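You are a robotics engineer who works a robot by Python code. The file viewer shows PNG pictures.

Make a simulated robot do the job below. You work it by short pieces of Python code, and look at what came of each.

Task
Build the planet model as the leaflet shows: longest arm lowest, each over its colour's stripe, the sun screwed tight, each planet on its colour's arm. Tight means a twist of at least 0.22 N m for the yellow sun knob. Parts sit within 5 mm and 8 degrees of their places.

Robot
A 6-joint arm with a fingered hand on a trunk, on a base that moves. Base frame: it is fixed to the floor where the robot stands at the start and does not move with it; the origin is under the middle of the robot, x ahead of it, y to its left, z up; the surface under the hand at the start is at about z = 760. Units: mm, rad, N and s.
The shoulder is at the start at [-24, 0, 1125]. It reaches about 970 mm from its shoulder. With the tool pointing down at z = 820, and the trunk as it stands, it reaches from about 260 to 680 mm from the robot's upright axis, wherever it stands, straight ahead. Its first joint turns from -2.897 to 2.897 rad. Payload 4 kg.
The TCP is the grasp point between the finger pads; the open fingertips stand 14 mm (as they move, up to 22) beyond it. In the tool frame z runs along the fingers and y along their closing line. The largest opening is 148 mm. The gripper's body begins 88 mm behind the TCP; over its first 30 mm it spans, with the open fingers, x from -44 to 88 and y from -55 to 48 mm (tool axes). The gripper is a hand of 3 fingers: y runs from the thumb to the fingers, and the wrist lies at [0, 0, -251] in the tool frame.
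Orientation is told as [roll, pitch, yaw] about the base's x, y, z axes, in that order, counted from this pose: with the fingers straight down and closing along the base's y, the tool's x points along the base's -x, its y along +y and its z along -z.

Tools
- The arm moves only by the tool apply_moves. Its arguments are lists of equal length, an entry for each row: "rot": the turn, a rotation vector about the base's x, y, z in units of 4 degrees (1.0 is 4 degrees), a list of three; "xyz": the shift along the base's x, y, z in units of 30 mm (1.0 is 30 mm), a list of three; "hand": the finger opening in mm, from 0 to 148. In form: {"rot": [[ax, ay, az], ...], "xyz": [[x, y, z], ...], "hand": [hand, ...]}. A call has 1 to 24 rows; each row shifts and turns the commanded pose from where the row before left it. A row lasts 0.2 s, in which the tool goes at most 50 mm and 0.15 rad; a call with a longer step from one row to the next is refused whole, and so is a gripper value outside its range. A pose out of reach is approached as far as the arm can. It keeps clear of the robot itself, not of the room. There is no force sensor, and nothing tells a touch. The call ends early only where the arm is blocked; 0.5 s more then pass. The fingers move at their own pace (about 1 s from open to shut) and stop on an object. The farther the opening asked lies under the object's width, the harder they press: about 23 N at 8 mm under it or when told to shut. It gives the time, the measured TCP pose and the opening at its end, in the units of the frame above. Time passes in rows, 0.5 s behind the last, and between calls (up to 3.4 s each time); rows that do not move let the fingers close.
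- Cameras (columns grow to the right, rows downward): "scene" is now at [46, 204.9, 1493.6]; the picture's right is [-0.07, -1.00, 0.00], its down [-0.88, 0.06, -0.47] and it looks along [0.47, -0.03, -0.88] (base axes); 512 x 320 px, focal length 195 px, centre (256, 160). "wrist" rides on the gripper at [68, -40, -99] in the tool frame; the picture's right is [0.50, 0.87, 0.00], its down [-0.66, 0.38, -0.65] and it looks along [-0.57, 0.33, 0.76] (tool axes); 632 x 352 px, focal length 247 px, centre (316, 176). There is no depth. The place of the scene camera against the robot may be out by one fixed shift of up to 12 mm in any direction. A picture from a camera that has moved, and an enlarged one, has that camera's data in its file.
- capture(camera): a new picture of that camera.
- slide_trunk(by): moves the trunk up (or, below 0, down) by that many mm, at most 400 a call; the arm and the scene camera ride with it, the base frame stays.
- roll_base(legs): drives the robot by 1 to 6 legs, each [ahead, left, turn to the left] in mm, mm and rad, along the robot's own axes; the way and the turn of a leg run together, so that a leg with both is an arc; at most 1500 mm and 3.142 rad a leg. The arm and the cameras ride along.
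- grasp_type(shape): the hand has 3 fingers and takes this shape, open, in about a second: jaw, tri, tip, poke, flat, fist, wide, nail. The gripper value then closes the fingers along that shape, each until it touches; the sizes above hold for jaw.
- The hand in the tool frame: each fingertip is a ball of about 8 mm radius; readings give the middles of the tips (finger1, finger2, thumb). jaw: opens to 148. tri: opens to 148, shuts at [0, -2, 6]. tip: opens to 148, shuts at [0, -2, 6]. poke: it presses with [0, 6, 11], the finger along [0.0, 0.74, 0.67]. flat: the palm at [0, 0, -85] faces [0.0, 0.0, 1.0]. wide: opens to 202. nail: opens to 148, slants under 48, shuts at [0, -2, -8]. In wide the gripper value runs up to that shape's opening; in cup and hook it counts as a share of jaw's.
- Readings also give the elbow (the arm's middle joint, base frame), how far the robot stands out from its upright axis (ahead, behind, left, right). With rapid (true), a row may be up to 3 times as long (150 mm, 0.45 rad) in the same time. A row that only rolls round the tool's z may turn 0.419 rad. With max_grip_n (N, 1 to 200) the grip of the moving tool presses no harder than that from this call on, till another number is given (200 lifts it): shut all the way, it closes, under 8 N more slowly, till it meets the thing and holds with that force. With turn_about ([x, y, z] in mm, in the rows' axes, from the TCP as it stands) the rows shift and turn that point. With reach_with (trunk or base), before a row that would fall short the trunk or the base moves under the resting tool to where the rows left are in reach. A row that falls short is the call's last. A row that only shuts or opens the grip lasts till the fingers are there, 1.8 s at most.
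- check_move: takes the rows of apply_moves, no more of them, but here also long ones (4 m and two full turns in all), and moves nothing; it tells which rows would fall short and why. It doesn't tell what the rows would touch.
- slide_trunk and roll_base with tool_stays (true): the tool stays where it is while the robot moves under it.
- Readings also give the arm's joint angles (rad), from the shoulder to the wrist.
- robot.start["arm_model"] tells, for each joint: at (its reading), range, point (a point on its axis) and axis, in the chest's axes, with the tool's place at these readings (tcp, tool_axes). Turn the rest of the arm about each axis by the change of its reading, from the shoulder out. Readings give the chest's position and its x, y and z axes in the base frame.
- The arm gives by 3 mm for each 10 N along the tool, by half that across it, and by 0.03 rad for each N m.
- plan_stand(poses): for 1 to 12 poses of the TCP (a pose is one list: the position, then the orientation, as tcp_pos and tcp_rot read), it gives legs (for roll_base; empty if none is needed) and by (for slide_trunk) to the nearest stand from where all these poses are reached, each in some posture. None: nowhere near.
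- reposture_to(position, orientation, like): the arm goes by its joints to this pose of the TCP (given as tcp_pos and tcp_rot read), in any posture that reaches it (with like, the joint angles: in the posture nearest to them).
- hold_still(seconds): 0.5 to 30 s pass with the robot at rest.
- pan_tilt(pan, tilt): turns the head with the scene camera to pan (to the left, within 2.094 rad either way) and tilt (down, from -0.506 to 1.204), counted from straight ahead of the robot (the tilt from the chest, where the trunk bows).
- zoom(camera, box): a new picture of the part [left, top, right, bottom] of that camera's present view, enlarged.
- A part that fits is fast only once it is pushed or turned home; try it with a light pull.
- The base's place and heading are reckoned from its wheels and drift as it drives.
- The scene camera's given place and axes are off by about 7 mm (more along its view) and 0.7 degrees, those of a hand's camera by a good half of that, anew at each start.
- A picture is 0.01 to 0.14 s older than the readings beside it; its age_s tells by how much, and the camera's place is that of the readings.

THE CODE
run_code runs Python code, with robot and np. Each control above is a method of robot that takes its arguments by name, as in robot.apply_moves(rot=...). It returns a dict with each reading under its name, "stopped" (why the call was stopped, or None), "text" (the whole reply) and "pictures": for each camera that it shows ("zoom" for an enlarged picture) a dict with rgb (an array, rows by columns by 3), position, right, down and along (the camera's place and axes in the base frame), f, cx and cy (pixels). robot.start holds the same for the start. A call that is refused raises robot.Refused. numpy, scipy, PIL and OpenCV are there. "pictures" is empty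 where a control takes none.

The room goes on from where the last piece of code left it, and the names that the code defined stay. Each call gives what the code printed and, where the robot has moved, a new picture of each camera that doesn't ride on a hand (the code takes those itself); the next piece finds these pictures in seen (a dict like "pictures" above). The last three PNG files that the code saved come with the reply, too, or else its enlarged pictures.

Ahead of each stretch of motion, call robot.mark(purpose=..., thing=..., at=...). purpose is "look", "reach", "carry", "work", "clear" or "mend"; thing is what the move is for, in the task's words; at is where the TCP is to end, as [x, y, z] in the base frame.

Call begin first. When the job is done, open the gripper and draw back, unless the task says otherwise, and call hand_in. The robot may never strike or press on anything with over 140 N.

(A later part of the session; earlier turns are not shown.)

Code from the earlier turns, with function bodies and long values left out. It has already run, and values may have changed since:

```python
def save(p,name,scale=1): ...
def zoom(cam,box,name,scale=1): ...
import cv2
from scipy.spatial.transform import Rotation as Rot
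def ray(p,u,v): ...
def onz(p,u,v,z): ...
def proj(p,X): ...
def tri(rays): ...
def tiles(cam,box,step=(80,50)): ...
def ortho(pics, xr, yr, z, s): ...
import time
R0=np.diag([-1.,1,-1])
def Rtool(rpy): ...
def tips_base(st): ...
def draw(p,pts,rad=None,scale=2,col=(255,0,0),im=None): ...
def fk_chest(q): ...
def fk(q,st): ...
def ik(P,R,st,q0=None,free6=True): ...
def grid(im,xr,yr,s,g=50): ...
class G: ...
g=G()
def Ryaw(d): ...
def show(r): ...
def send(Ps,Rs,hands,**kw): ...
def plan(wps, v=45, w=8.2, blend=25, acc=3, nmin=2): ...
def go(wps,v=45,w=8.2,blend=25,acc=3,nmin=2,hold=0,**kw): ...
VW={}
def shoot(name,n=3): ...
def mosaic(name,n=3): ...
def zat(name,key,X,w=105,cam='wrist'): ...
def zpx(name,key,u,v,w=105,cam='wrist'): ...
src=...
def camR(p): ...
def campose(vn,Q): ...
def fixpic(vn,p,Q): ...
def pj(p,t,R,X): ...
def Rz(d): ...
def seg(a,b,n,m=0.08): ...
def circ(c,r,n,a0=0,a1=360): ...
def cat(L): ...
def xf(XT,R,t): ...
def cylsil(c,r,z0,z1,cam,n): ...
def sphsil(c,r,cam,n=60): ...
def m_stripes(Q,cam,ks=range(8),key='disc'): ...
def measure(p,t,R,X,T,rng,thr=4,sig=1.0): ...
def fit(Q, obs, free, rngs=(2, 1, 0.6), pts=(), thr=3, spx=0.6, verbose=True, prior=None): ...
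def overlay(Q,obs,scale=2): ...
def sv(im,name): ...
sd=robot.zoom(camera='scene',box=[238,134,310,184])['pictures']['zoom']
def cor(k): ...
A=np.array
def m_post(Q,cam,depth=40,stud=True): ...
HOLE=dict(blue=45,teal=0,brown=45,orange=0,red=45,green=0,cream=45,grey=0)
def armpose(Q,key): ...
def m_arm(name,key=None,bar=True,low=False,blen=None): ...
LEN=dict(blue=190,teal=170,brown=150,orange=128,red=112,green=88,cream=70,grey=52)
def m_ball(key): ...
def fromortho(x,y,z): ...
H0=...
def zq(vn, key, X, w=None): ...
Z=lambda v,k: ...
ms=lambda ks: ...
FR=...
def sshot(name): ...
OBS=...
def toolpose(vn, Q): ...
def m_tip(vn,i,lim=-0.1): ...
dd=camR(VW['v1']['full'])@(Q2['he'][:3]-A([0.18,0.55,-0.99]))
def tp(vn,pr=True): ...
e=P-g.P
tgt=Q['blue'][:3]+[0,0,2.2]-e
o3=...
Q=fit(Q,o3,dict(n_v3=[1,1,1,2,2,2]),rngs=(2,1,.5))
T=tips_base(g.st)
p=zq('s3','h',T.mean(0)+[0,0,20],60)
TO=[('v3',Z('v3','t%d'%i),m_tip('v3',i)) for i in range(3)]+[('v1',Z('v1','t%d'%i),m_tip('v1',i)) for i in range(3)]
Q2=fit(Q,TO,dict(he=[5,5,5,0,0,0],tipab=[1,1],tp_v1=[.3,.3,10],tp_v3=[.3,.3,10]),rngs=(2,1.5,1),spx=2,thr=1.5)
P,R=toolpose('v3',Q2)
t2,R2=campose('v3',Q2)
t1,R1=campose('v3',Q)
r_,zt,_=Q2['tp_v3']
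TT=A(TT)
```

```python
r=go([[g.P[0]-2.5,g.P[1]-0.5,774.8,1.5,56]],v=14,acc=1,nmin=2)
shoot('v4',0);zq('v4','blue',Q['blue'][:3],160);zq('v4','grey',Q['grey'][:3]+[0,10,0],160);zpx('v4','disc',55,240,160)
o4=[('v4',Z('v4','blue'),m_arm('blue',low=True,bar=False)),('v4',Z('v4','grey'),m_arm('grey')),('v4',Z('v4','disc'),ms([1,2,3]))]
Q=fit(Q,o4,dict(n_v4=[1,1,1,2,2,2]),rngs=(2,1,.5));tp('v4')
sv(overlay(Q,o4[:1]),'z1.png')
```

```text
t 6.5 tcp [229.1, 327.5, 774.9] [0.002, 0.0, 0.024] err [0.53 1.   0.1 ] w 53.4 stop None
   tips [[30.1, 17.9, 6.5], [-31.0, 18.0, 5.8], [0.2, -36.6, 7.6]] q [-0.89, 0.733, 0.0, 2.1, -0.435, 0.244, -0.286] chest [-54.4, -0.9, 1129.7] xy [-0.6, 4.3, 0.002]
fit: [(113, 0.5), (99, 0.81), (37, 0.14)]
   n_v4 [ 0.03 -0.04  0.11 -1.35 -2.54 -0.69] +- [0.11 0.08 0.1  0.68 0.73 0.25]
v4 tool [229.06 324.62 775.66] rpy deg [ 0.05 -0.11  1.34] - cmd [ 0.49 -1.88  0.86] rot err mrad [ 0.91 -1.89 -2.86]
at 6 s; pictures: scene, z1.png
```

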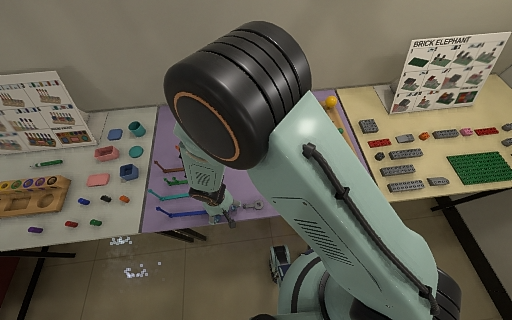

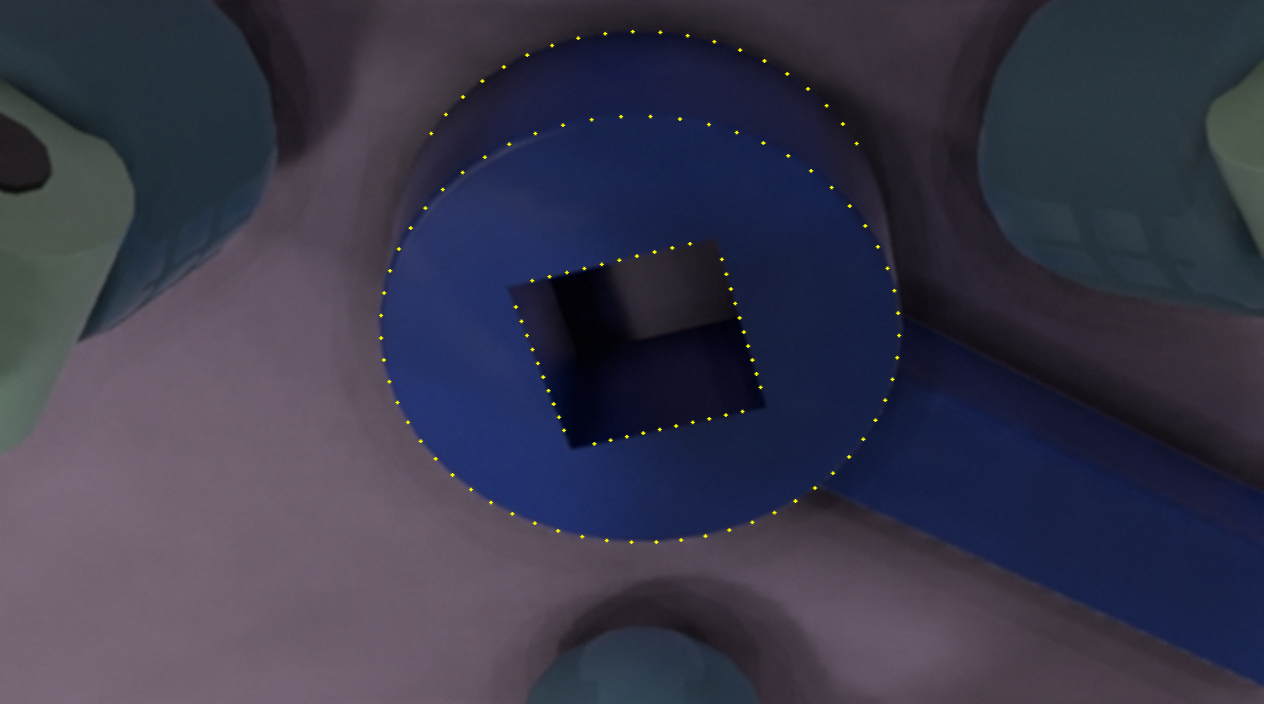

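```python
def grip(w,n=1,**kw):
    return send([g.P]*n,[g.R]*n,[w]*n,**kw)
r=grip(20,max_grip_n=20)
shoot('v5',0);zq('v5','blue',Q['blue'][:3],160);zq('v5','grey',Q['grey'][:3]+[0,10,0],160);zpx('v5','disc',55,240,160)
o5=[('v5',Z('v5','grey'),m_arm('grey')),('v5',Z('v5','disc'),ms([1,2,3]))]
Q=fit(Q,o5,dict(n_v5=[1,1,1,2,2,2]),rngs=(2,1,.5));tp('v5')
save(Z('v5','blue'),'z1.png',2);save(VW['v5']['full'],'z2.png',2)
```

```text
t 7.5 tcp [228.0, 326.7, 774.0] [-0.002, 0.003, 0.023] err [-0.57  0.2  -0.8 ] w 33.1 stop None
   tips [[20.4, 13.0, 5.6], [-18.9, 10.0, 4.2], [1.1, -22.7, 5.0]] q [-0.89, 0.737, 0.0, 2.098, -0.426, 0.248, -0.293] chest [-54.3, -2.4, 1129.6] xy [-0.6, 4.3, 0.002]
fit: [(95, 0.53), (37, 0.17)]
   n_v5 [-0.05  0.23 -0.97  2.88 -0.76  2.25] +- [0.23 0.26 0.26 1.13 1.04 1.03]
v5 tool [228.04 324.63 774.91] rpy deg [-0.17  0.22  1.28] - cmd [-0.53 -1.87  0.11] rot err mrad [-3.12  3.79 -3.84]
at 7 s; pictures: scene, z1.png, z2.png
```

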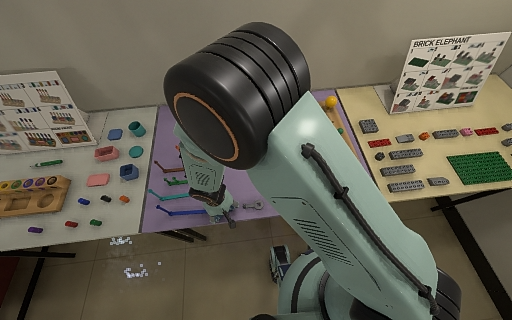

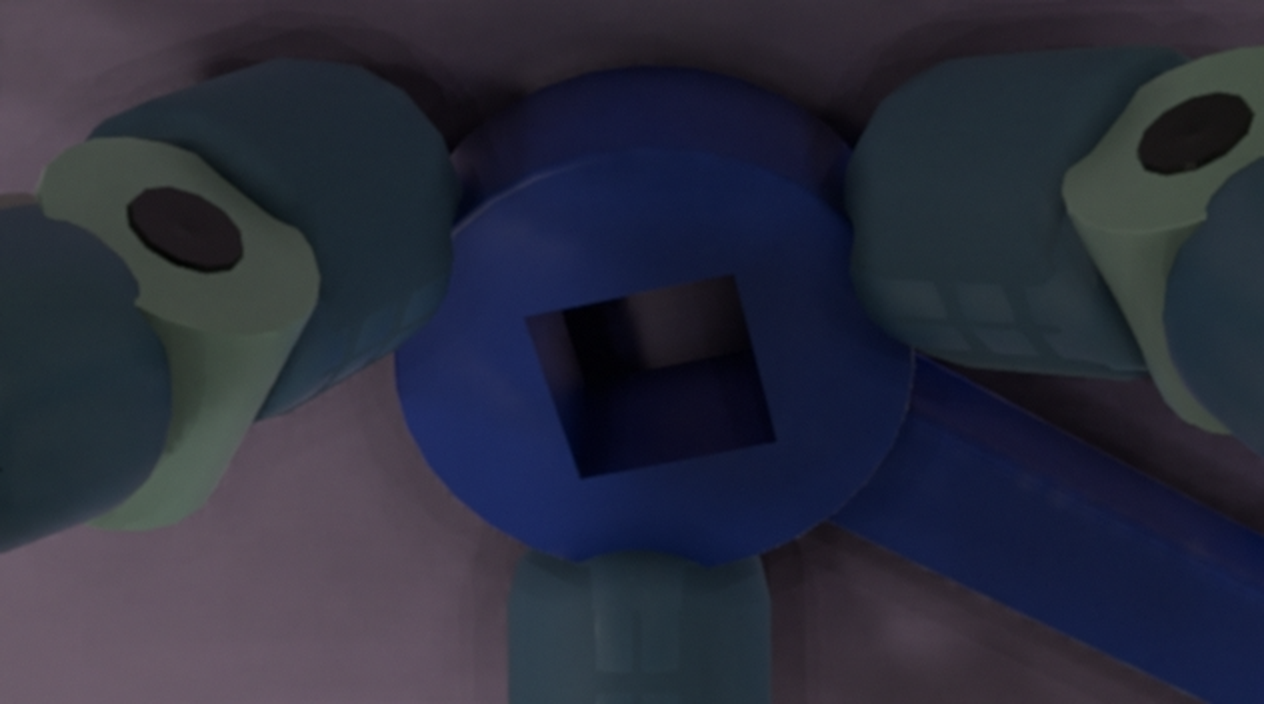

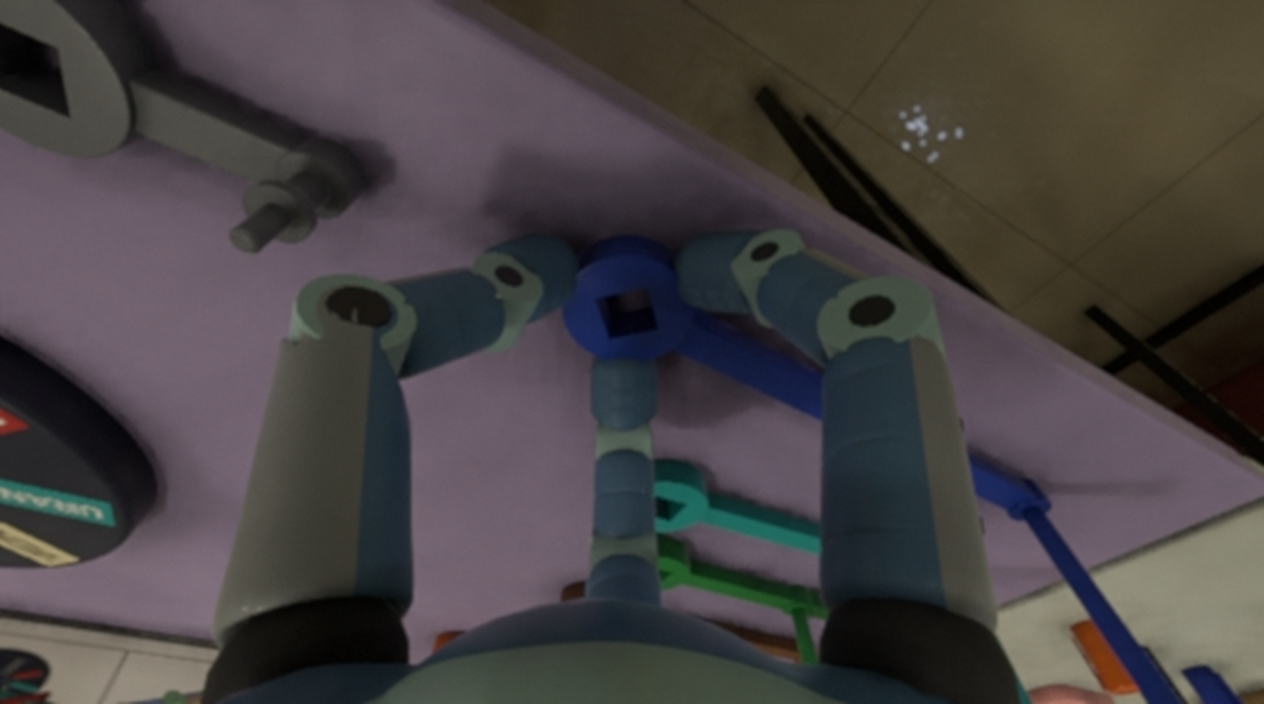

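```python
robot.mark(purpose='carry',thing='blue arm',at=[421,126,930])
r=go([[g.P[0],g.P[1],830,1.5,20]],v=22,acc=3)
shoot('v6',0);p=zpx('v6','hub',315,150,160);zpx('v6','bar',480,230,210);zq('v6','grey',Q['grey'][:3]+[0,10,0],160);zpx('v6','disc',65,200,160)
o6=[('v6',Z('v6','grey'),m_arm('grey')),('v6',Z('v6','disc'),ms([1,2,3]))]
Q=fit(Q,o6,dict(n_v6=[1,1,1,2,2,2]),rngs=(2,1,.5));tp('v6')
save(p,'z1.png',2);save(VW['v6']['full'],'z2.png',2)
```

```text
t 8.9 tcp [228.6, 324.8, 830.6] [-0.004, 0.001, 0.023] err [ 0.03 -1.7   0.6 ] w 33.0 stop None
   tips [[20.4, 13.0, 5.6], [-18.1, 9.9, 3.9], [1.1, -22.7, 5.0]] q [-0.908, 0.592, 0.0, 2.131, -0.307, 0.356, -0.403] chest [-54.2, -2.3, 1129.6] xy [-0.6, 4.3, 0.002]
fit: [(109, 0.59), (77, 0.21)]
   n_v6 [ 0.35  0.28 -1.59  1.99 -1.84  0.54] +- [0.19 0.35 0.3  1.1  0.91 1.08]
v6 tool [227.56 325.03 831.23] rpy deg [-0.17  0.13  1.32] - cmd [-1.01 -1.47  1.23] rot err mrad [-3.02  2.23 -3.2 ]
at 9 s; pictures: scene, z1.png, z2.png
```

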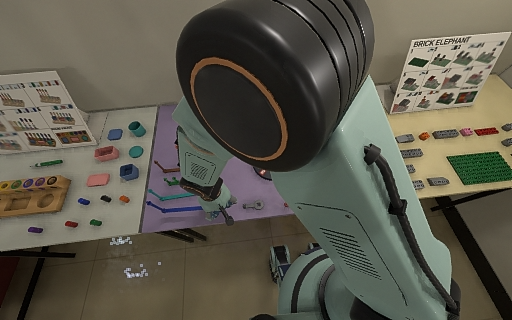

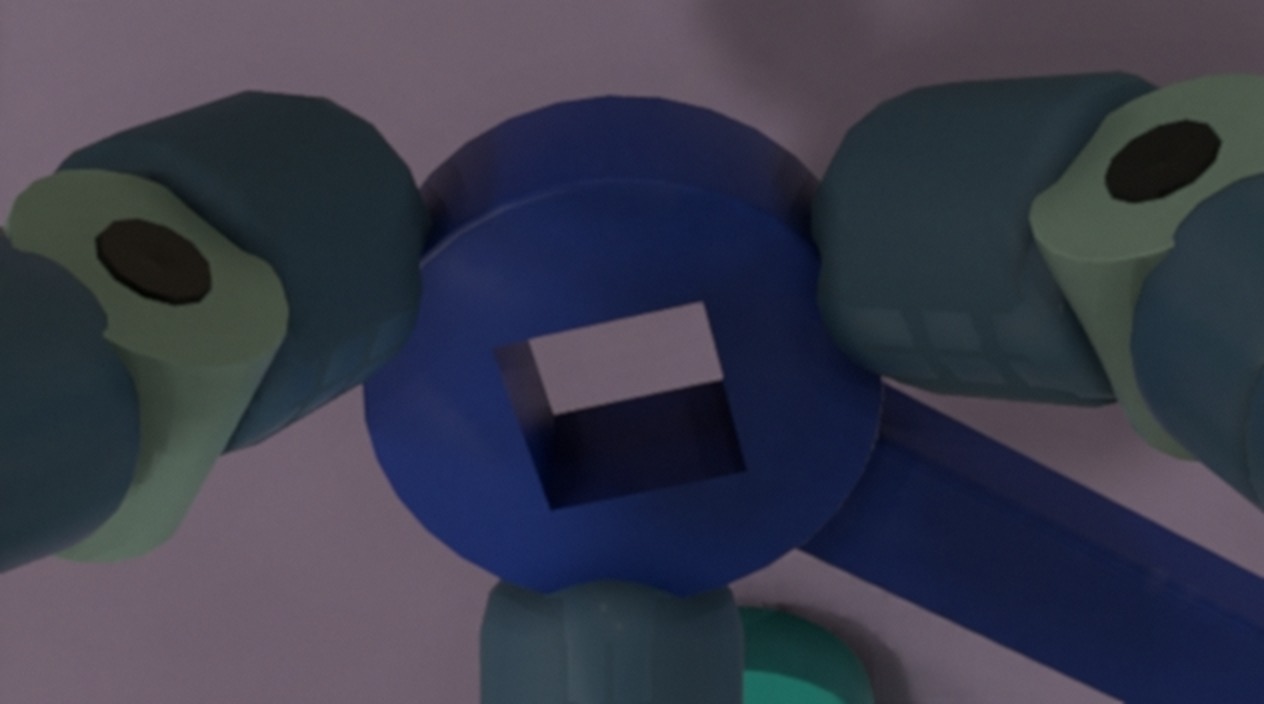

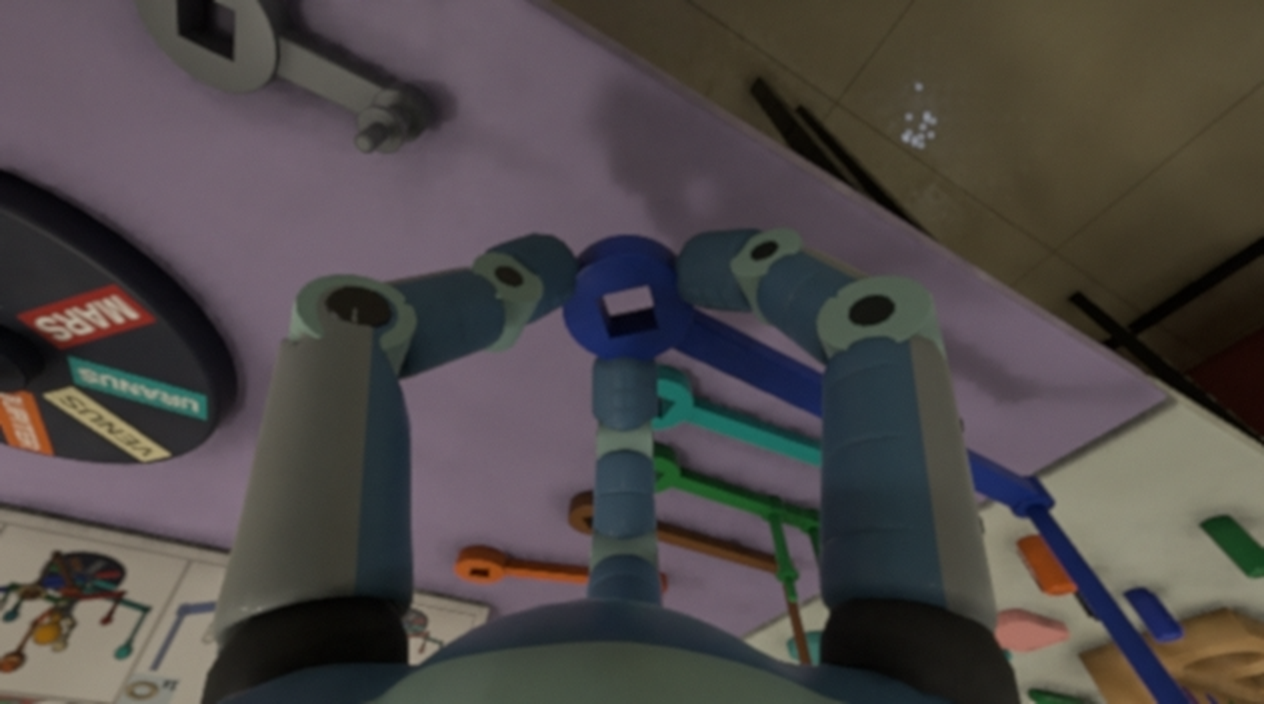

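```python
def m_barfar(key,r0,r1):
    def fn(Q,cam):
        R,c=armpose(Q,key);bw,bd=Q['bar'];return xf(cat([seg([r0,s*bw,-bd],[r1,s*bw,-bd],20,0.02) for s in (1,-1)]),R,c)
    return fn
def m_held(name,key,blen=60,low=True):
    # hub in the grip: hole edges (top, and the far bottom ones), free parts of the rim, bar
    def fn(Q,cam):
        R,c=armpose(Q,key);rh,a,th=Q['hub'];bw,bd=Q['bar'];cl=R.T@(cam-c);az=np.degrees(np.arctan2(cl[1],cl[0]))
        L=[circ([0,0,0],rh,14,az-35,az+35),circ([0,0,0],rh,14,az+90,az+150),circ([0,0,0],rh,14,az-150,az-90)]
        if low: L.append(circ([0,0,-th],rh,14,az-40,az+40))
        H=Rz(HOLE[name]);C=[H@np.array([a*sx,a*sy,0]) for sx,sy in ((1,1),(-1,1),(-1,-1),(1,-1))]
        for i in range(4): L.append(seg(C[i],C[(i+1)%4],12,.1))
        if blen:
            for s in (1,-1): L.append(seg([rh+3,s*bw,-bd],[blen,s*bw,-bd],16,0.02))
        return xf(cat(L),R,c)
    return fn
P,R=tp('v6');Q['h']=np.r_[P+[1,1,-9.2],93,0,0]
oh=[('v6',Z('v6','hub'),m_held('blue','h',50)),('v6',Z('v6','bar'),m_barfar('h',140,180))]
Q=fit(Q,oh[:1],dict(h=[5,5,0,5,0,0]),rngs=(3,2,1),thr=1.5,verbose=False)
Q=fit(Q,oh,dict(h=[5,5,5,5,3,3]),rngs=(1.5,1,.5,.3),thr=1.5)
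sv(overlay(Q,oh[:1]),'z1.png');sv(overlay(Q,oh[1:]),'z2.png')
Rh,ch=armpose(Q,'h');print('in tool',R.T@(ch-P),Rot.from_matrix(R0@R.T@Rh).as_euler('xyz',degrees=True))
```

```text
v6 tool [227.56 325.03 831.23] rpy deg [-0.17  0.13  1.32] - cmd [-1.01 -1.47  1.23] rot err mrad [-3.02  2.23 -3.2 ]
fit: [(89, 0.5), (8, 0.51)]
   h [229.76 328.17 822.83  95.29  -1.03   0.74] +- [0.12 0.08 0.2  0.25 0.33 0.37]
in tool [-2.3   3.11  8.38] [-1.18  0.58 93.97]
at 9 s; pictures: z1.png, z2.png
```

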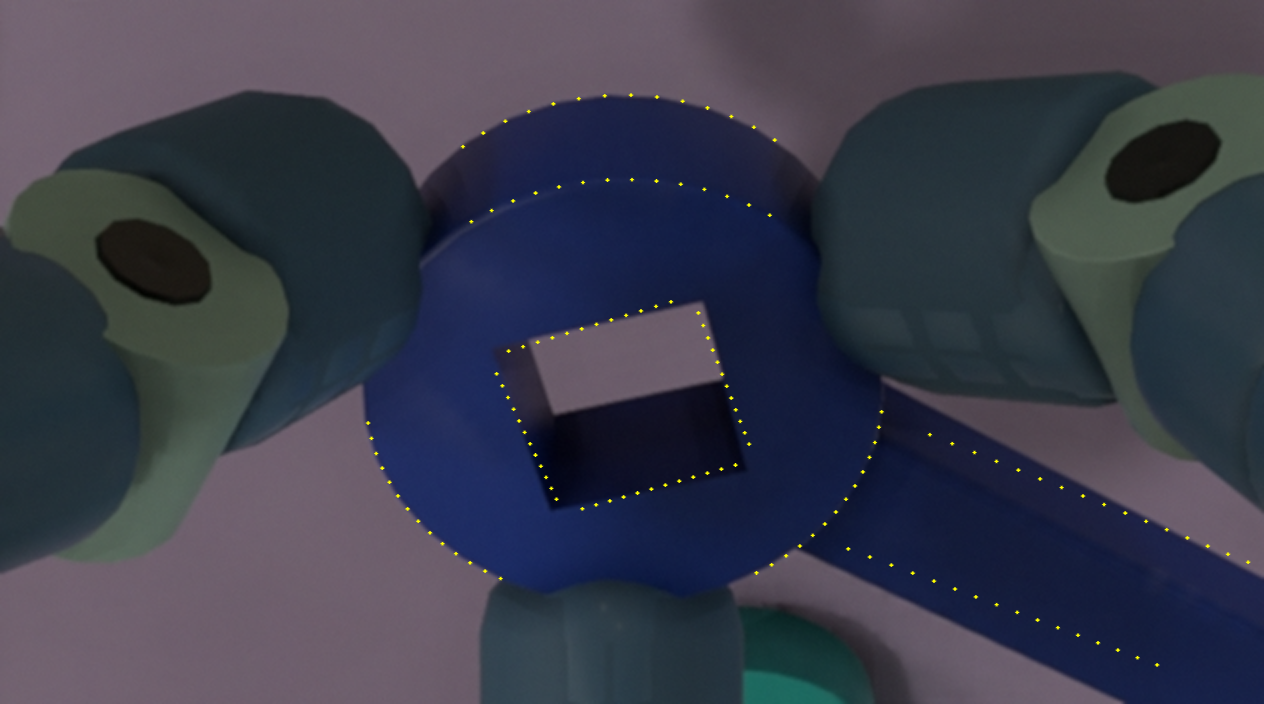

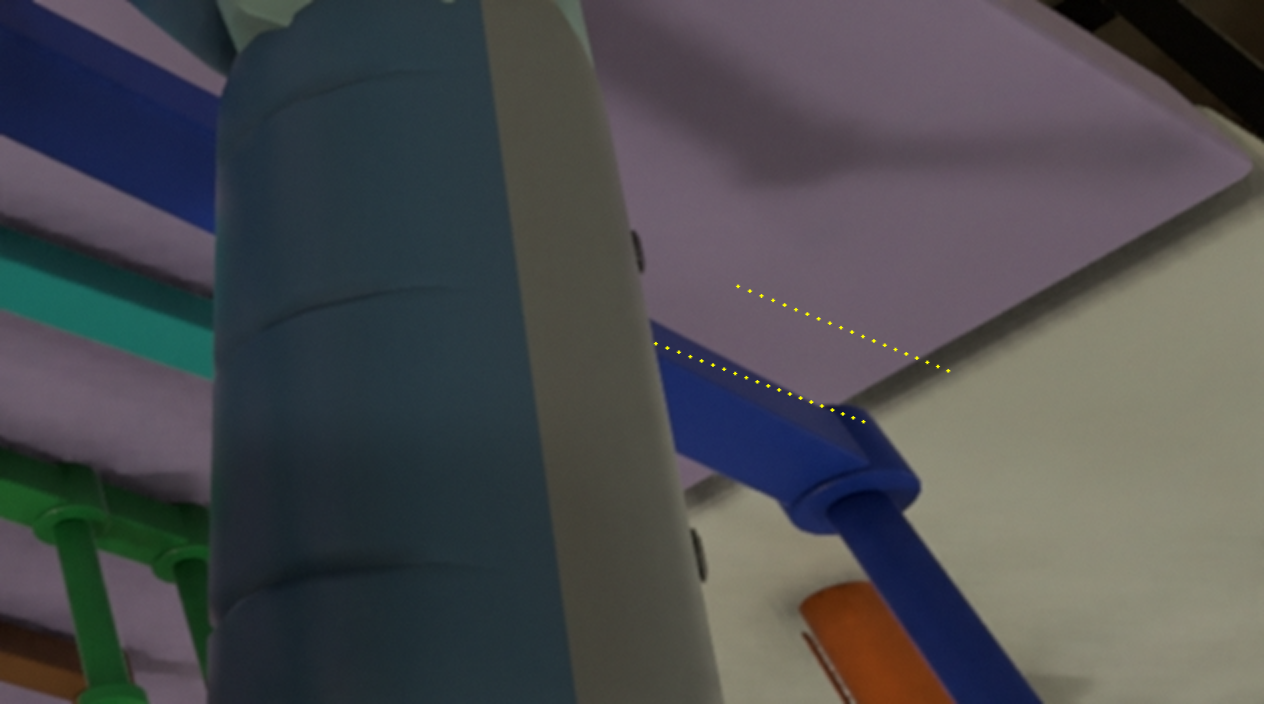

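```python
src3=r'''
from scipy.optimize import minimize
def cat3(L):
    return np.vstack([l[0] for l in L]),np.vstack([l[1] for l in L]),np.concatenate([(l[2] if len(l)>2 else np.ones(len(l[0]),bool)) for l in L])
def vis(XT,m): return XT[0],XT[1],np.broadcast_to(m,(len(XT[0]),)).copy()
def m_arm2(name,key=None,spans=None,rim=None,hole=True):
    key=key or name
    def fn(Q,cam):
        R,c=armpose(Q,key);rh,a,th=Q['hub'];bw,bd,bb=Q['bar'];cl=R.T@(cam-c);az=np.degrees(np.arctan2(cl[1],cl[0]));L=[]
        if rim!=False:
            X,T=circ([0,0,0],rh,72);an=(np.degrees(np.arctan2(X[:,1],X[:,0]))-az+180)%360-180
            m=np.ones(72,bool) if rim is None else ((abs(an)<35)|((abs(an)>90)&(abs(an)<150)))
            L.append((X,T,m))
            X,T=circ([0,0,-th],rh,72);m=((X[:,:2]*(cl[:2]-X[:,:2])).sum(1)>0.3*rh*np.linalg.norm(cl[:2]))&~((X[:,0]>0)&(abs(X[:,1])<bw+5))
            if rim: m&=abs(an)<40
            L.append((X,T,m))
        if hole:
            H=Rz(HOLE[name]);C=[H@np.array([a*sx,a*sy,0]) for sx,sy in ((1,1),(-1,1),(-1,-1),(1,-1))]
            for i in range(4):
                L.append(seg(C[i],C[(i+1)%4],12,.08))
                X,T=seg(C[i]-[0,0,th],C[(i+1)%4]-[0,0,th],12,.08);Y=(X+(cl-X)*(th/(cl[2]+th)))@H
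                L.append((X,T,(abs(Y[:,0])<a-0.4)&(abs(Y[:,1])<a-0.4)&(hole!='top')))
        for r0,r1 in (spans if spans is not None else [(rh+3,LEN[name]-12)]):
            for s in (1,-1):
                near=cl[1]*s>bw+8
                L.append(vis(seg([r0,s*bw,-bd],[r1,s*bw,-bd],16,0.02),not near));L.append(vis(seg([r0,s*bw,-bb],[r1,s*bw,-bb],16,0.02),near))
        X,T,m=cat3(L);return X@R.T+c,T@R.T,m
    return fn
def search(Q,obs,key,span,blur=(0.5,),n=300,seed=0):
    Q={k:np.array(v,float) for k,v in Q.items()};rs=np.random.RandomState(seed);x0=Q[key].copy();span=np.array(span,float);I=span>0
    for bl in blur:
        G_=[]
        for vn,p,fn in obs:
            t,R=campose(vn,Q);X=fn(Q,t)[0];s=max(1.0,bl*p['f']/np.median(np.abs(((X-t)@R)[:,2])))
            im=cv2.GaussianBlur(np.sqrt(np.array(p['rgb']).astype(np.float32)),(0,0),s);G_.append((np.gradient(im,axis=1)*s,np.gradient(im,axis=0)*s))
        def sc_(d):
            Q[key]=x0.copy();Q[key][I]+=d*span[I];S=0
            for (vn,p,fn),(gx,gy) in zip(obs,G_):
                t,R=campose(vn,Q);o=fn(Q,t);X,T=o[:2]
                if len(o)>2: X,T=X[o[2]],T[o[2]]
                uv=pj(p,t,R,X);tt=pj(p,t,R,X+.05*T)-uv;tt/=np.linalg.norm(tt,axis=1,keepdims=True)+1e-12
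                H,W=gx.shape[:2];ok=(uv[:,0]>1)&(uv[:,0]<W-1)&(uv[:,1]>1)&(uv[:,1]<H-1);uv=uv[ok]-.5;tt=tt[ok]
                if not len(uv): continue
                mx,my=uv[:,0].astype(np.float32)[None],uv[:,1].astype(np.float32)[None]
                a=cv2.remap(gx,mx,my,cv2.INTER_LINEAR)[0];b=cv2.remap(gy,mx,my,cv2.INTER_LINEAR)[0]
                gn=np.linalg.norm(-a*tt[:,1:]+b*tt[:,:1],axis=1);gt=np.linalg.norm(a*tt[:,:1]+b*tt[:,1:],axis=1)
                S+=np.tanh(np.maximum(gn-gt,0)/0.8).sum()
            return -S+0.5*(d**2).sum()
        if bl==blur[0]:
            D=np.vstack([np.zeros(I.sum()),rs.uniform(-1,1,(n,I.sum()))]);v=np.array([sc_(d) for d in D]);C=D[np.argsort(v)[:4]]
        else: C=[best]
        res=[minimize(sc_,d,method='Nelder-Mead',options=dict(initial_simplex=np.vstack([d,d+0.15*np.eye(len(d))]),xatol=2e-3,fatol=1e-2,maxfev=400)) for d in C]
        best=min(res,key=lambda r:r.fun).x
    sc_(best);return Q
'''
exec(src3); open('lib3.py','w').write(src3)
src=src.replace("t,R=campose(vn,Q);X,T=fn(Q,t);Ms.append(measure(p,t,R,X,T,rng,thr))","t,R=campose(vn,Q);o=fn(Q,t);m_,n_,ok=measure(p,t,R,o[0],o[1],rng,thr);Ms.append((m_,n_,ok&o[2] if len(o)>2 else ok))")
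src=src.replace("t,R=C[vn];X,T=fn(Q,t);out","t,R=C[vn];X=fn(Q,t)[0];out")
src=src.replace("t,R=campose(vn,Q);X,T=fn(Q,t)\n        for u,v","t,R=campose(vn,Q);o=fn(Q,t);X=o[0][o[2]] if len(o)>2 else o[0]\n        for u,v")
src=src.replace("if img is None: img=p['flt']=np.array(p['rgb']).astype(np.float32)","if img is None: img=p['flt']=np.sqrt(np.array(p['rgb']).astype(np.float32)+8)*20")
exec(src); open('lib1.py','w').write(src)
for V in VW.values():
    for p in list(V['z'].values())+[V['full'],V.get('mos',{})]: p.pop('flt',None)
Q['bar']=A([5.9,2.1,11.6])
Q['h']=np.r_[P+[2,3,-9.0],91,0,0]
oh=[('v6',Z('v6','hub'),m_arm2('blue','h',[(21,55)],rim=True)),('v6',Z('v6','bar'),m_arm2('blue','h',[(135,178)],rim=False,hole=False))]
Q=search(Q,oh,'h',[3,3,1,4,2,2],blur=(1,0.4))
Q=fit(Q,oh,dict(h=[5,5,5,5,3,3],bar=[0,0,2]),rngs=(1,.5,.3),thr=1.5)
sv(overlay(Q,oh[:1]),'z1.png');sv(overlay(Q,oh[1:]),'z2.png')
Rh,ch=armpose(Q,'h');print('in tool',R.T@(ch-P),Rot.from_matrix(R0@R.T@Rh).as_euler('xyz',degrees=True))
```

```text
fit: [(148, 0.4), (20, 0.55)]
   h [229.82 328.16 822.78  90.09  -1.3    0.63] +- [0.11 0.07 0.2  0.14 0.24 0.22]
   bar [5.9  2.1  9.79] +- [0.14]
in tool [-2.36  3.09  8.43] [-1.43  0.46 88.76]
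at 9 s; pictures: z1.png, z2.png
```

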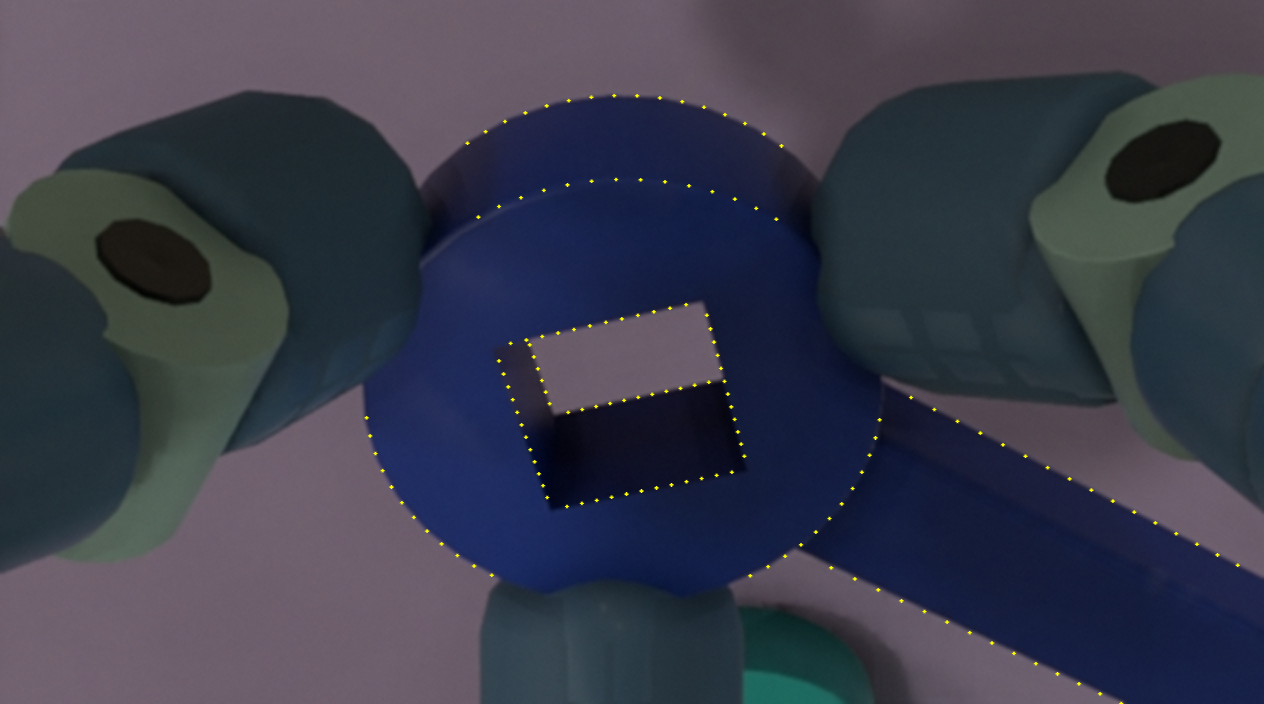

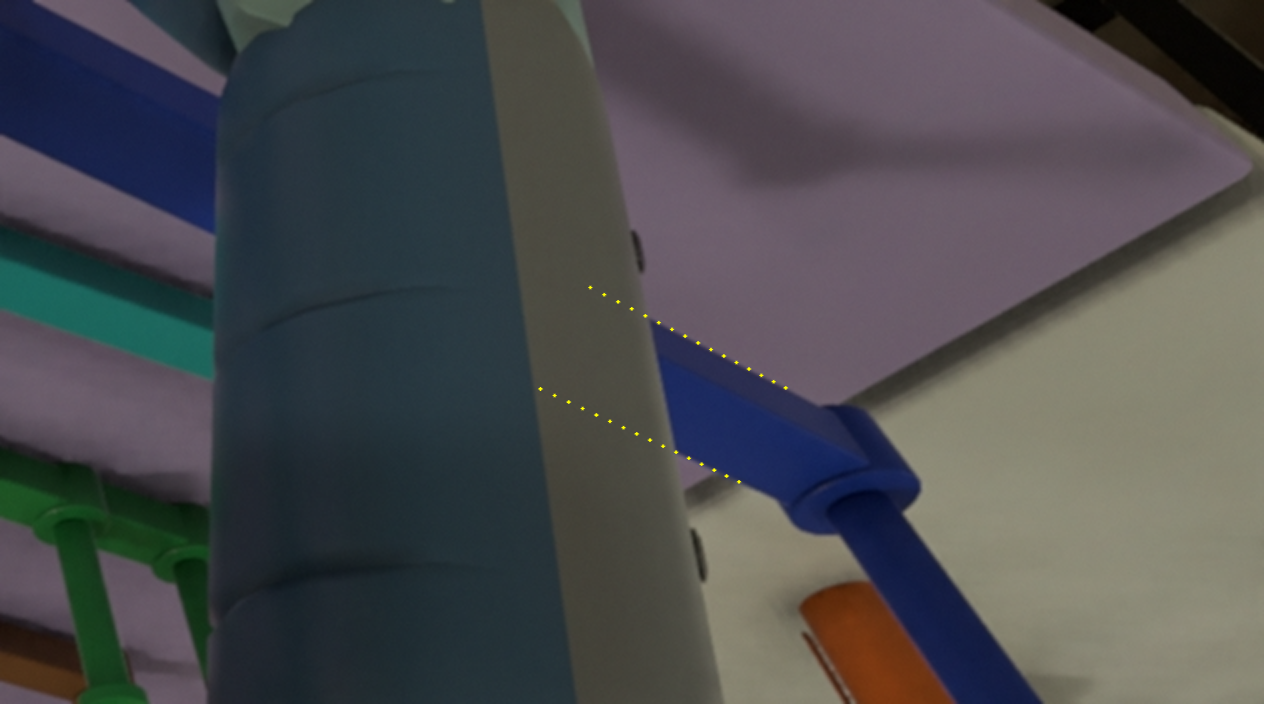

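```python
robot.mark(purpose='carry',thing='blue arm',at=[415,121,952])
r=go([[250,300,905,-18,20],[390,150,955,-110,20],[415,121,952,-131,20]],blend=60)
shoot('v7'); save(mosaic('v7'),'w.png')
```

```text
t 13.2 tcp [415.0, 122.8, 952.1] [0.004, -0.001, -2.287] err [0.  1.8 0.1] w 33.1 stop None
   tips [[21.2, 11.6, 4.9], [-17.6, 10.9, 3.0], [1.1, -22.7, 5.0]] q [-0.279, 0.34, 0.0, 1.972, -0.063, 0.702, 1.04] chest [-54.2, -2.3, 1129.6] xy [-0.6, 4.3, 0.002]
at 13 s; pictures: scene, w.png
```

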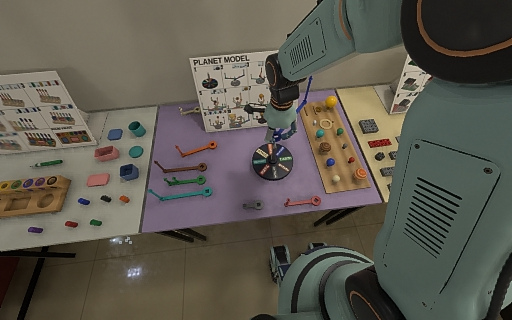

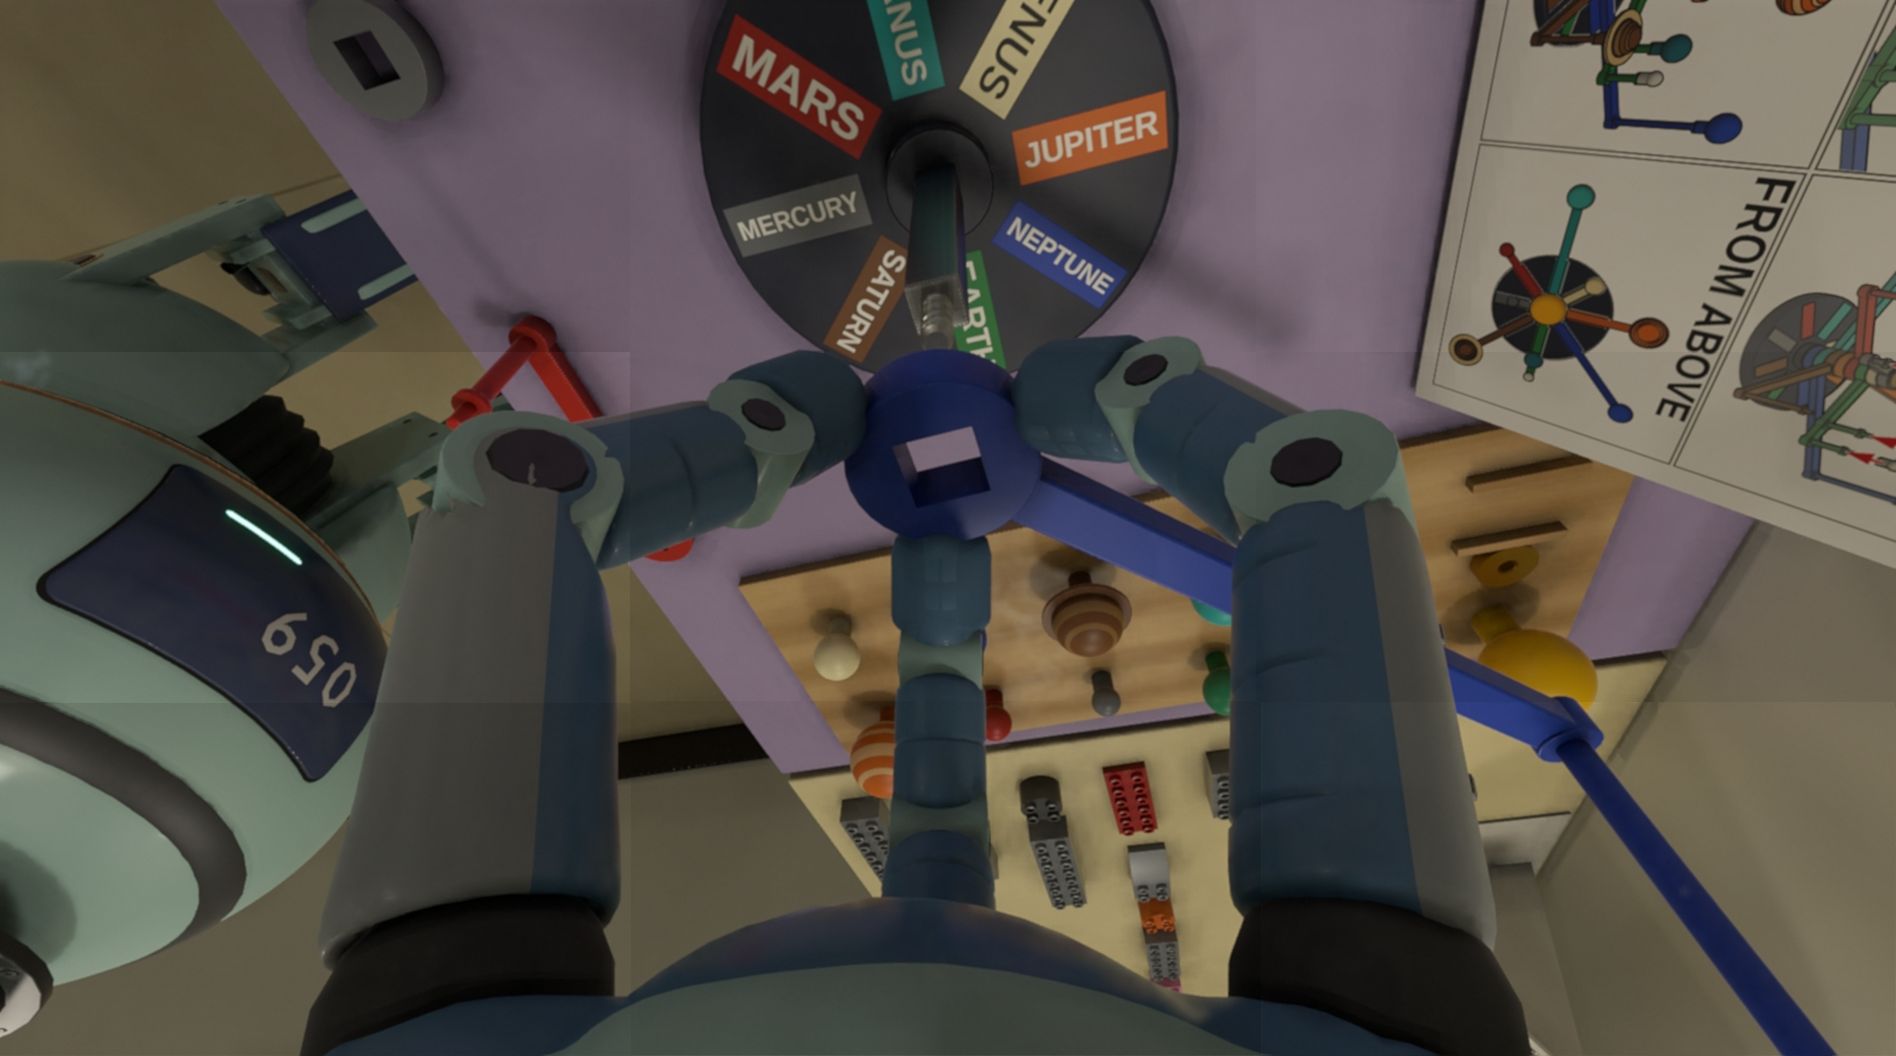

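```python
Rc1=camR(VW['v1']['full']);dd=A([-3.4,-3.0,5.85])
Q['he'][:3]+=Rc1.T@dd
for k in ['disc']+list(H0): Q[k][:3]+=dd
Q['sc'][:3]+=camR(VW['s0']['full']).T@dd
zq('v7','disc',Q['disc'][:3]+[0,-10,0],210);zq('v7','post',Q['disc'][:3]+[0,0,100],105);zq('v7','grey',Q['grey'][:3],105);zpx('v7','hub',315,150,160);zpx('v7','bar',520,260,160)
Q['n_v7']=np.zeros(6)
o7=[('v7',Z('v7','disc'),ms([0,1,2,3,4,7])),('v7',Z('v7','post'),lambda Q,c_:m_post(Q,c_,30,False)),('v7',Z('v7','grey'),m_arm2('grey',spans=[]))]
Q=search(Q,o7[:1],'n_v7',[3,3,3,0,0,0],blur=(1.5,))
Q=fit(Q,o7,dict(n_v7=[3,3,3,5,5,5]),rngs=(1.5,1,.5))
sv(overlay(Q,o7[:1]),'z1.png');sv(overlay(Q,o7[1:2]),'z2.png')
OBS=[('v1',Z('v1','disc'),ms([0,2,3,4,5,6,7])),('s0',sd,ms([1,2,3,4,5,6,7])),('v0',VW['v0']['mos'],ms([0,5,6,7])),('v1',Z('v1','posttop'),m_post),('s0',sd,m_post),
('v1',Z('v1','grey'),m_arm2('grey')),('s0',Z('s0','grey'),m_arm2('grey')),('v1',Z('v1','blue'),m_arm2('blue')),('s0',Z('s0','blue'),m_arm2('blue')),('v1',Z('v1','orange'),m_arm2('orange',spans=[(21,45)])),('s0',Z('s0','orange'),m_arm2('orange')),
('v2',Z('v2','blue'),m_arm2('blue',spans=[])),('v2',Z('v2','grey'),m_arm2('grey')),('v2',Z('v2','disc'),ms([1,2,3])),('v2',Z('v2','orange'),m_arm2('orange',spans=[(21,60)])),
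('v6',Z('v6','grey'),m_arm2('grey')),('v6',Z('v6','disc'),ms([1,2,3]))]+o7
FR=dict(disc=[50]*4,stripe=[20]*3,post=[5]*5,hub=[5]*3,bar=[3,3,3],grey=[20,20,0,20],blue=[20]*4,orange=[20]*4,he=[9]*6,sc=[15]*6)
NS=[.6,.6,.6,2,2,2]
for v in ('v0','v1','v2','v6','v7'): FR['n_'+v]=NS
Q['grey'][2]=771.7
t=time.time();Q=fit(Q,OBS,FR,rngs=(0.7,0.45));print(time.time()-t)
for v in ('v0','v1','v2','v6','v7'): tp(v)
```

```text
fit: [(143, 0.19), (67, 0.46), (135, 0.43)]
   n_v7 [ 1.96  0.44 -0.01  4.32  0.6   0.83] +- [0.13 0.14 0.2  0.66 0.54 0.29]
fit: [(210, 0.21), (209, 0.22), (120, 0.21), (90, 0.29), (98, 0.21), (190, 0.26), (178, 0.34), (169, 0.39), (184, 0.13), (171, 0.52), (186, 0.24), (146, 0.65), (137, 0.3), (75, 0.18), (149, 0.44), (122, 0.42), (77, 0.19), (143, 0.18), (67, 0.39), (134, 0.45)]
   disc [414.78 121.86 776.14   2.67] +- [0.41 0.43 0.13 0.11]
   stripe [27.8  79.98  9.12] +- [0.07 0.14 0.03]
   post [  6.76 105.07   3.92 125.27   2.97] +- [0.02 0.24 0.05 0.37 0.18]
   hub [17.74  7.17 11.61] +- [0.03 0.02 0.04]
   bar [ 5.99  3.55 10.21] +- [0.04 0.12 0.09]
   grey [236.89 193.64 771.7   92.77] +- [0.44 0.45 0.12]
   blue [226.35 323.59 771.53  91.42] +- [0.56 0.55 0.13 0.12]
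   orange [512.92 372.79 771.58 107.69] +- [0.69 0.69 0.29 0.2 ]
   he [ 3.06  3.28 -6.62  2.41 -2.24  3.37] +- [0.45 0.44 0.55 1.14 1.49 1.66]
   sc [-6.45  0.96  7.05 -7.94 -6.01  6.62] +- [1.01 1.11 1.32 1.33 1.33 1.64]
   n_v0 [ 0.15 -0.01  0.15 -0.17  0.7  -0.68] +- [0.55 0.55 0.55 1.47 1.46 1.61]
   n_v1 [-0.28 -0.02 -0.09  0.1  -0.89 -0.08] +- [0.47 0.43 0.42 1.02 1.05 1.  ]
   n_v2 [-0.07 -0.2   0.67 -2.47  0.83 -0.11] +- [0.41 0.39 0.4  1.05 1.06 1.03]
   n_v6 [ 0.21  0.31 -0.84  0.8  -1.74  0.47] +- [0.42 0.43 0.42 1.27 1.21 1.25]
   n_v7 [ 0.01 -0.07  0.08  1.87  0.99  0.57] +- [0.6  0.5  0.47 1.17 1.07 1.03]
82.63270783424377
v0 tool [ 390.02 -133.52 1063.78] rpy deg [ 0.03  0.01 -0.04] - cmd [-0.68 -0.42  0.28] rot err mrad [ 0.47  0.11 -0.63]
v1 tool [ 343.99   24.22 1000.36] rpy deg [-0.06 -0.12  0.01] - cmd [-1.01 -0.78  0.36] rot err mrad [-1.   -2.13  0.14]
v2 tool [227.5  322.92 804.04] rpy deg [-0.28  0.11  1.44] - cmd [-0.5  -1.08 -0.96] rot err mrad [-4.96  1.79 -0.97]
v6 tool [228.17 325.24 830.76] rpy deg [-0.13  0.07  1.32] - cmd [-0.41 -1.26  0.76] rot err mrad [-2.38  1.23 -3.08]
v7 tool [413.9  119.83 952.01] rpy deg [   0.24   -0.04 -130.95] - cmd [-1.1  -1.17  0.01] rot err mrad [-3.27 -2.77  0.84]
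at 13 s; pictures: z1.png, z2.png
```

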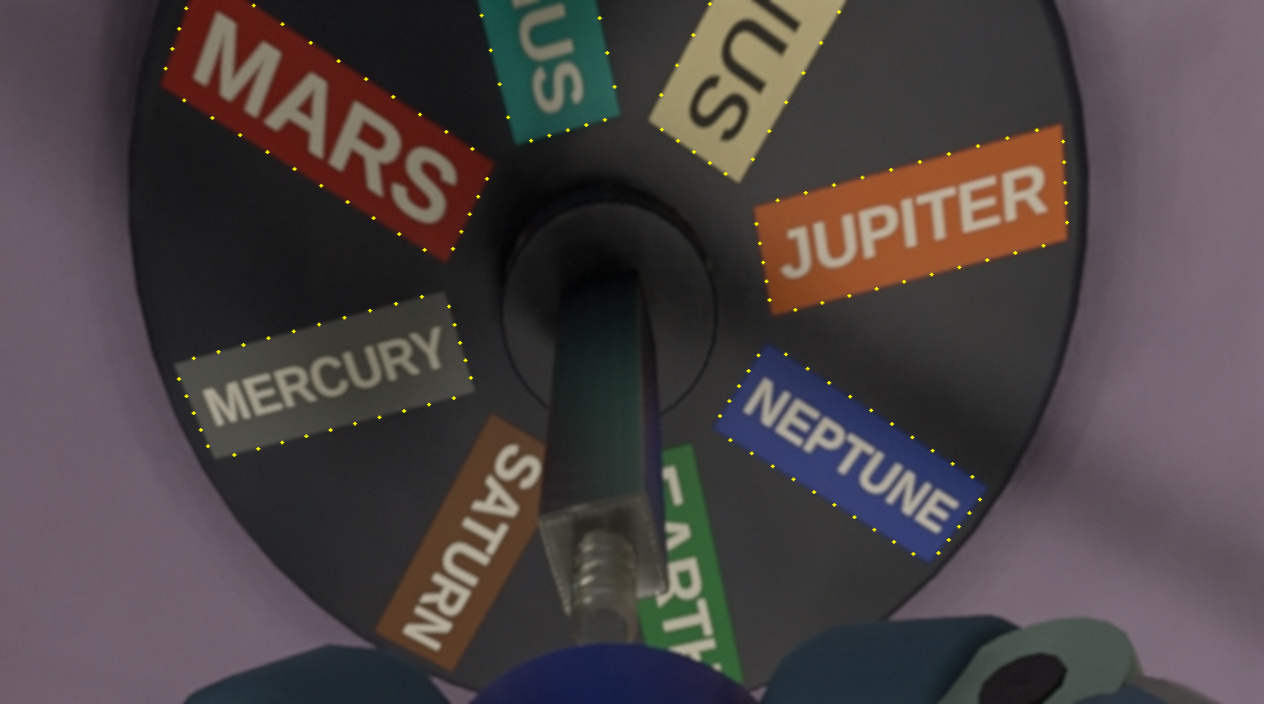

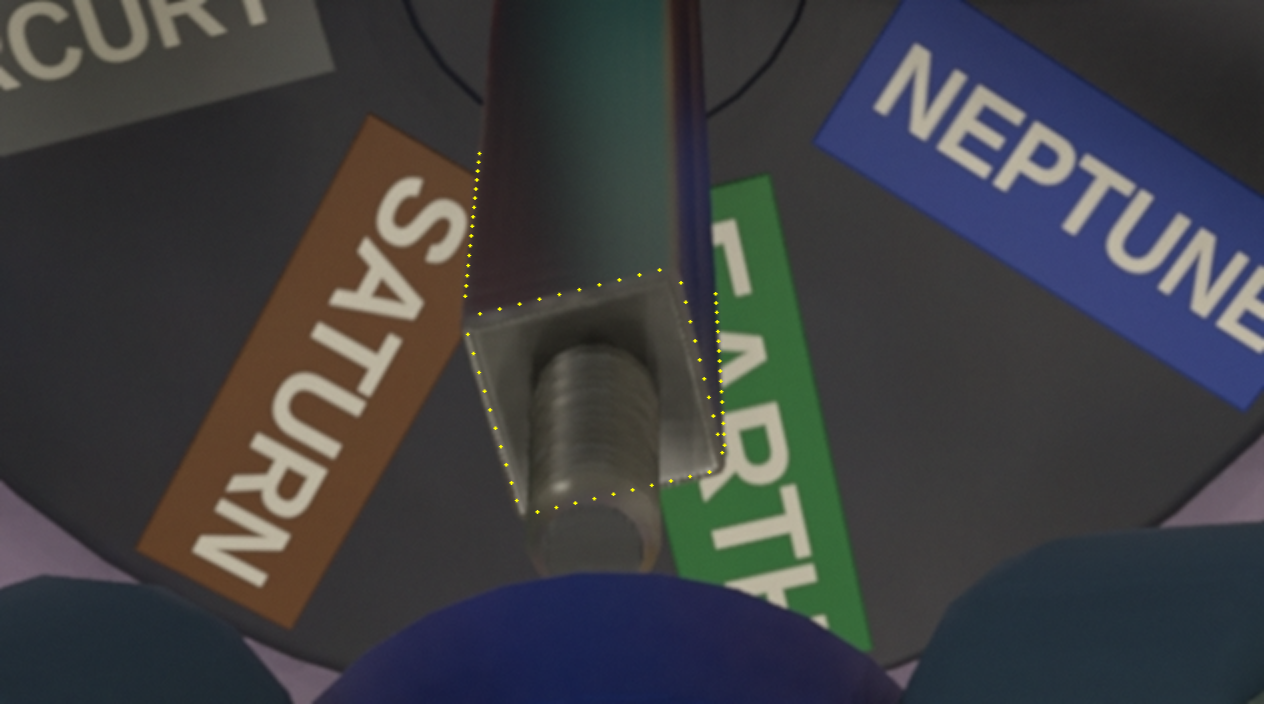

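```python
Q['bar']=A([5.9,2.1,9.8])
DIR=dict(orange=0,cream=45,teal=90,red=135,grey=180,brown=-135,green=-90,blue=-45)
def wrap(a): return (a+180)%360-180
def held(vn,name,init,obs,span=[2,2,1,3,2,2],pr=True):
    # init: (position in tool, rotation in tool)
    global Q
    P,R=toolpose(vn,Q);Rh=R@init[1];yaw=np.degrees(np.arctan2(Rh[1,0],Rh[0,0]));rv=np.degrees(Rot.from_matrix(Rz(-yaw)@Rh).as_rotvec())
    Q['h']=np.r_[P+R@init[0],yaw,rv[0],rv[1]]
    Q=search(Q,obs,'h',span,blur=(0.8,0.3))
    Q=fit(Q,obs,dict(h=[5,5,5,5,3,3]),rngs=(.6,.35,.25),thr=1.5,verbose=pr)
    Rh,ch=armpose(Q,'h');g.inh=(R.T@(ch-P),R.T@Rh)
    b=ch-Rh[:,2]*Q['hub'][2];top=Q['disc'][:3]+[0,0,Q['post'][1]]
    g.err=(b-top,wrap(Q['h'][3]-Q['disc'][3]-DIR[name]),Rh[:,2])
    print('in tool',g.inh[0],'| hub bottom - post top',g.err[0],'yaw err %.2f'%g.err[1],'tilt deg (x,y)',np.degrees(Rh[:2,2]))
P,R=toolpose('v6',Q)
init=(A([1,0,3.2]),R0@Rot.from_euler('xyz',[-1.4,.46,88.76],degrees=True).as_matrix())
oh=[('v6',Z('v6','hub'),m_arm2('blue','h',[(21,55)],rim=True)),('v6',Z('v6','bar'),m_arm2('blue','h',[(152,178)],rim=False,hole=False))]
held('v6','blue',init,oh)
oh=[('v7',Z('v7','hub'),m_arm2('blue','h',[(21,55)],rim=True)),('v7',Z('v7','bar'),m_arm2('blue','h',[(150,178)],rim=False,hole=False))]
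held('v7','blue',g.inh,oh)
sv(overlay(Q,oh[:1]),'z1.png');sv(overlay(Q,oh[1:]),'z2.png')
```

```text
fit: [(148, 0.41), (26, 0.37)]
   h [226.23 326.08 828.44  89.9   -1.43   0.74] +- [0.11 0.07 0.19 0.12 0.22 0.2 ]
in tool [1.92 0.89 2.32] | hub bottom - post top [-188.27  204.07  -64.38] yaw err 132.23 tilt deg (x,y) [-1.42  0.75]
fit: [(148, 0.58), (30, 0.49)]
   h [416.02 120.9  949.53 -40.47  -1.35   0.62] +- [0.05 0.12 0.2  0.13 0.27 0.21]
in tool [2.2  0.89 2.48] | hub bottom - post top [ 0.96 -1.08 56.72] yaw err 1.85 tilt deg (x,y) [1.35 0.63]
at 13 s; pictures: z1.png, z2.png
```

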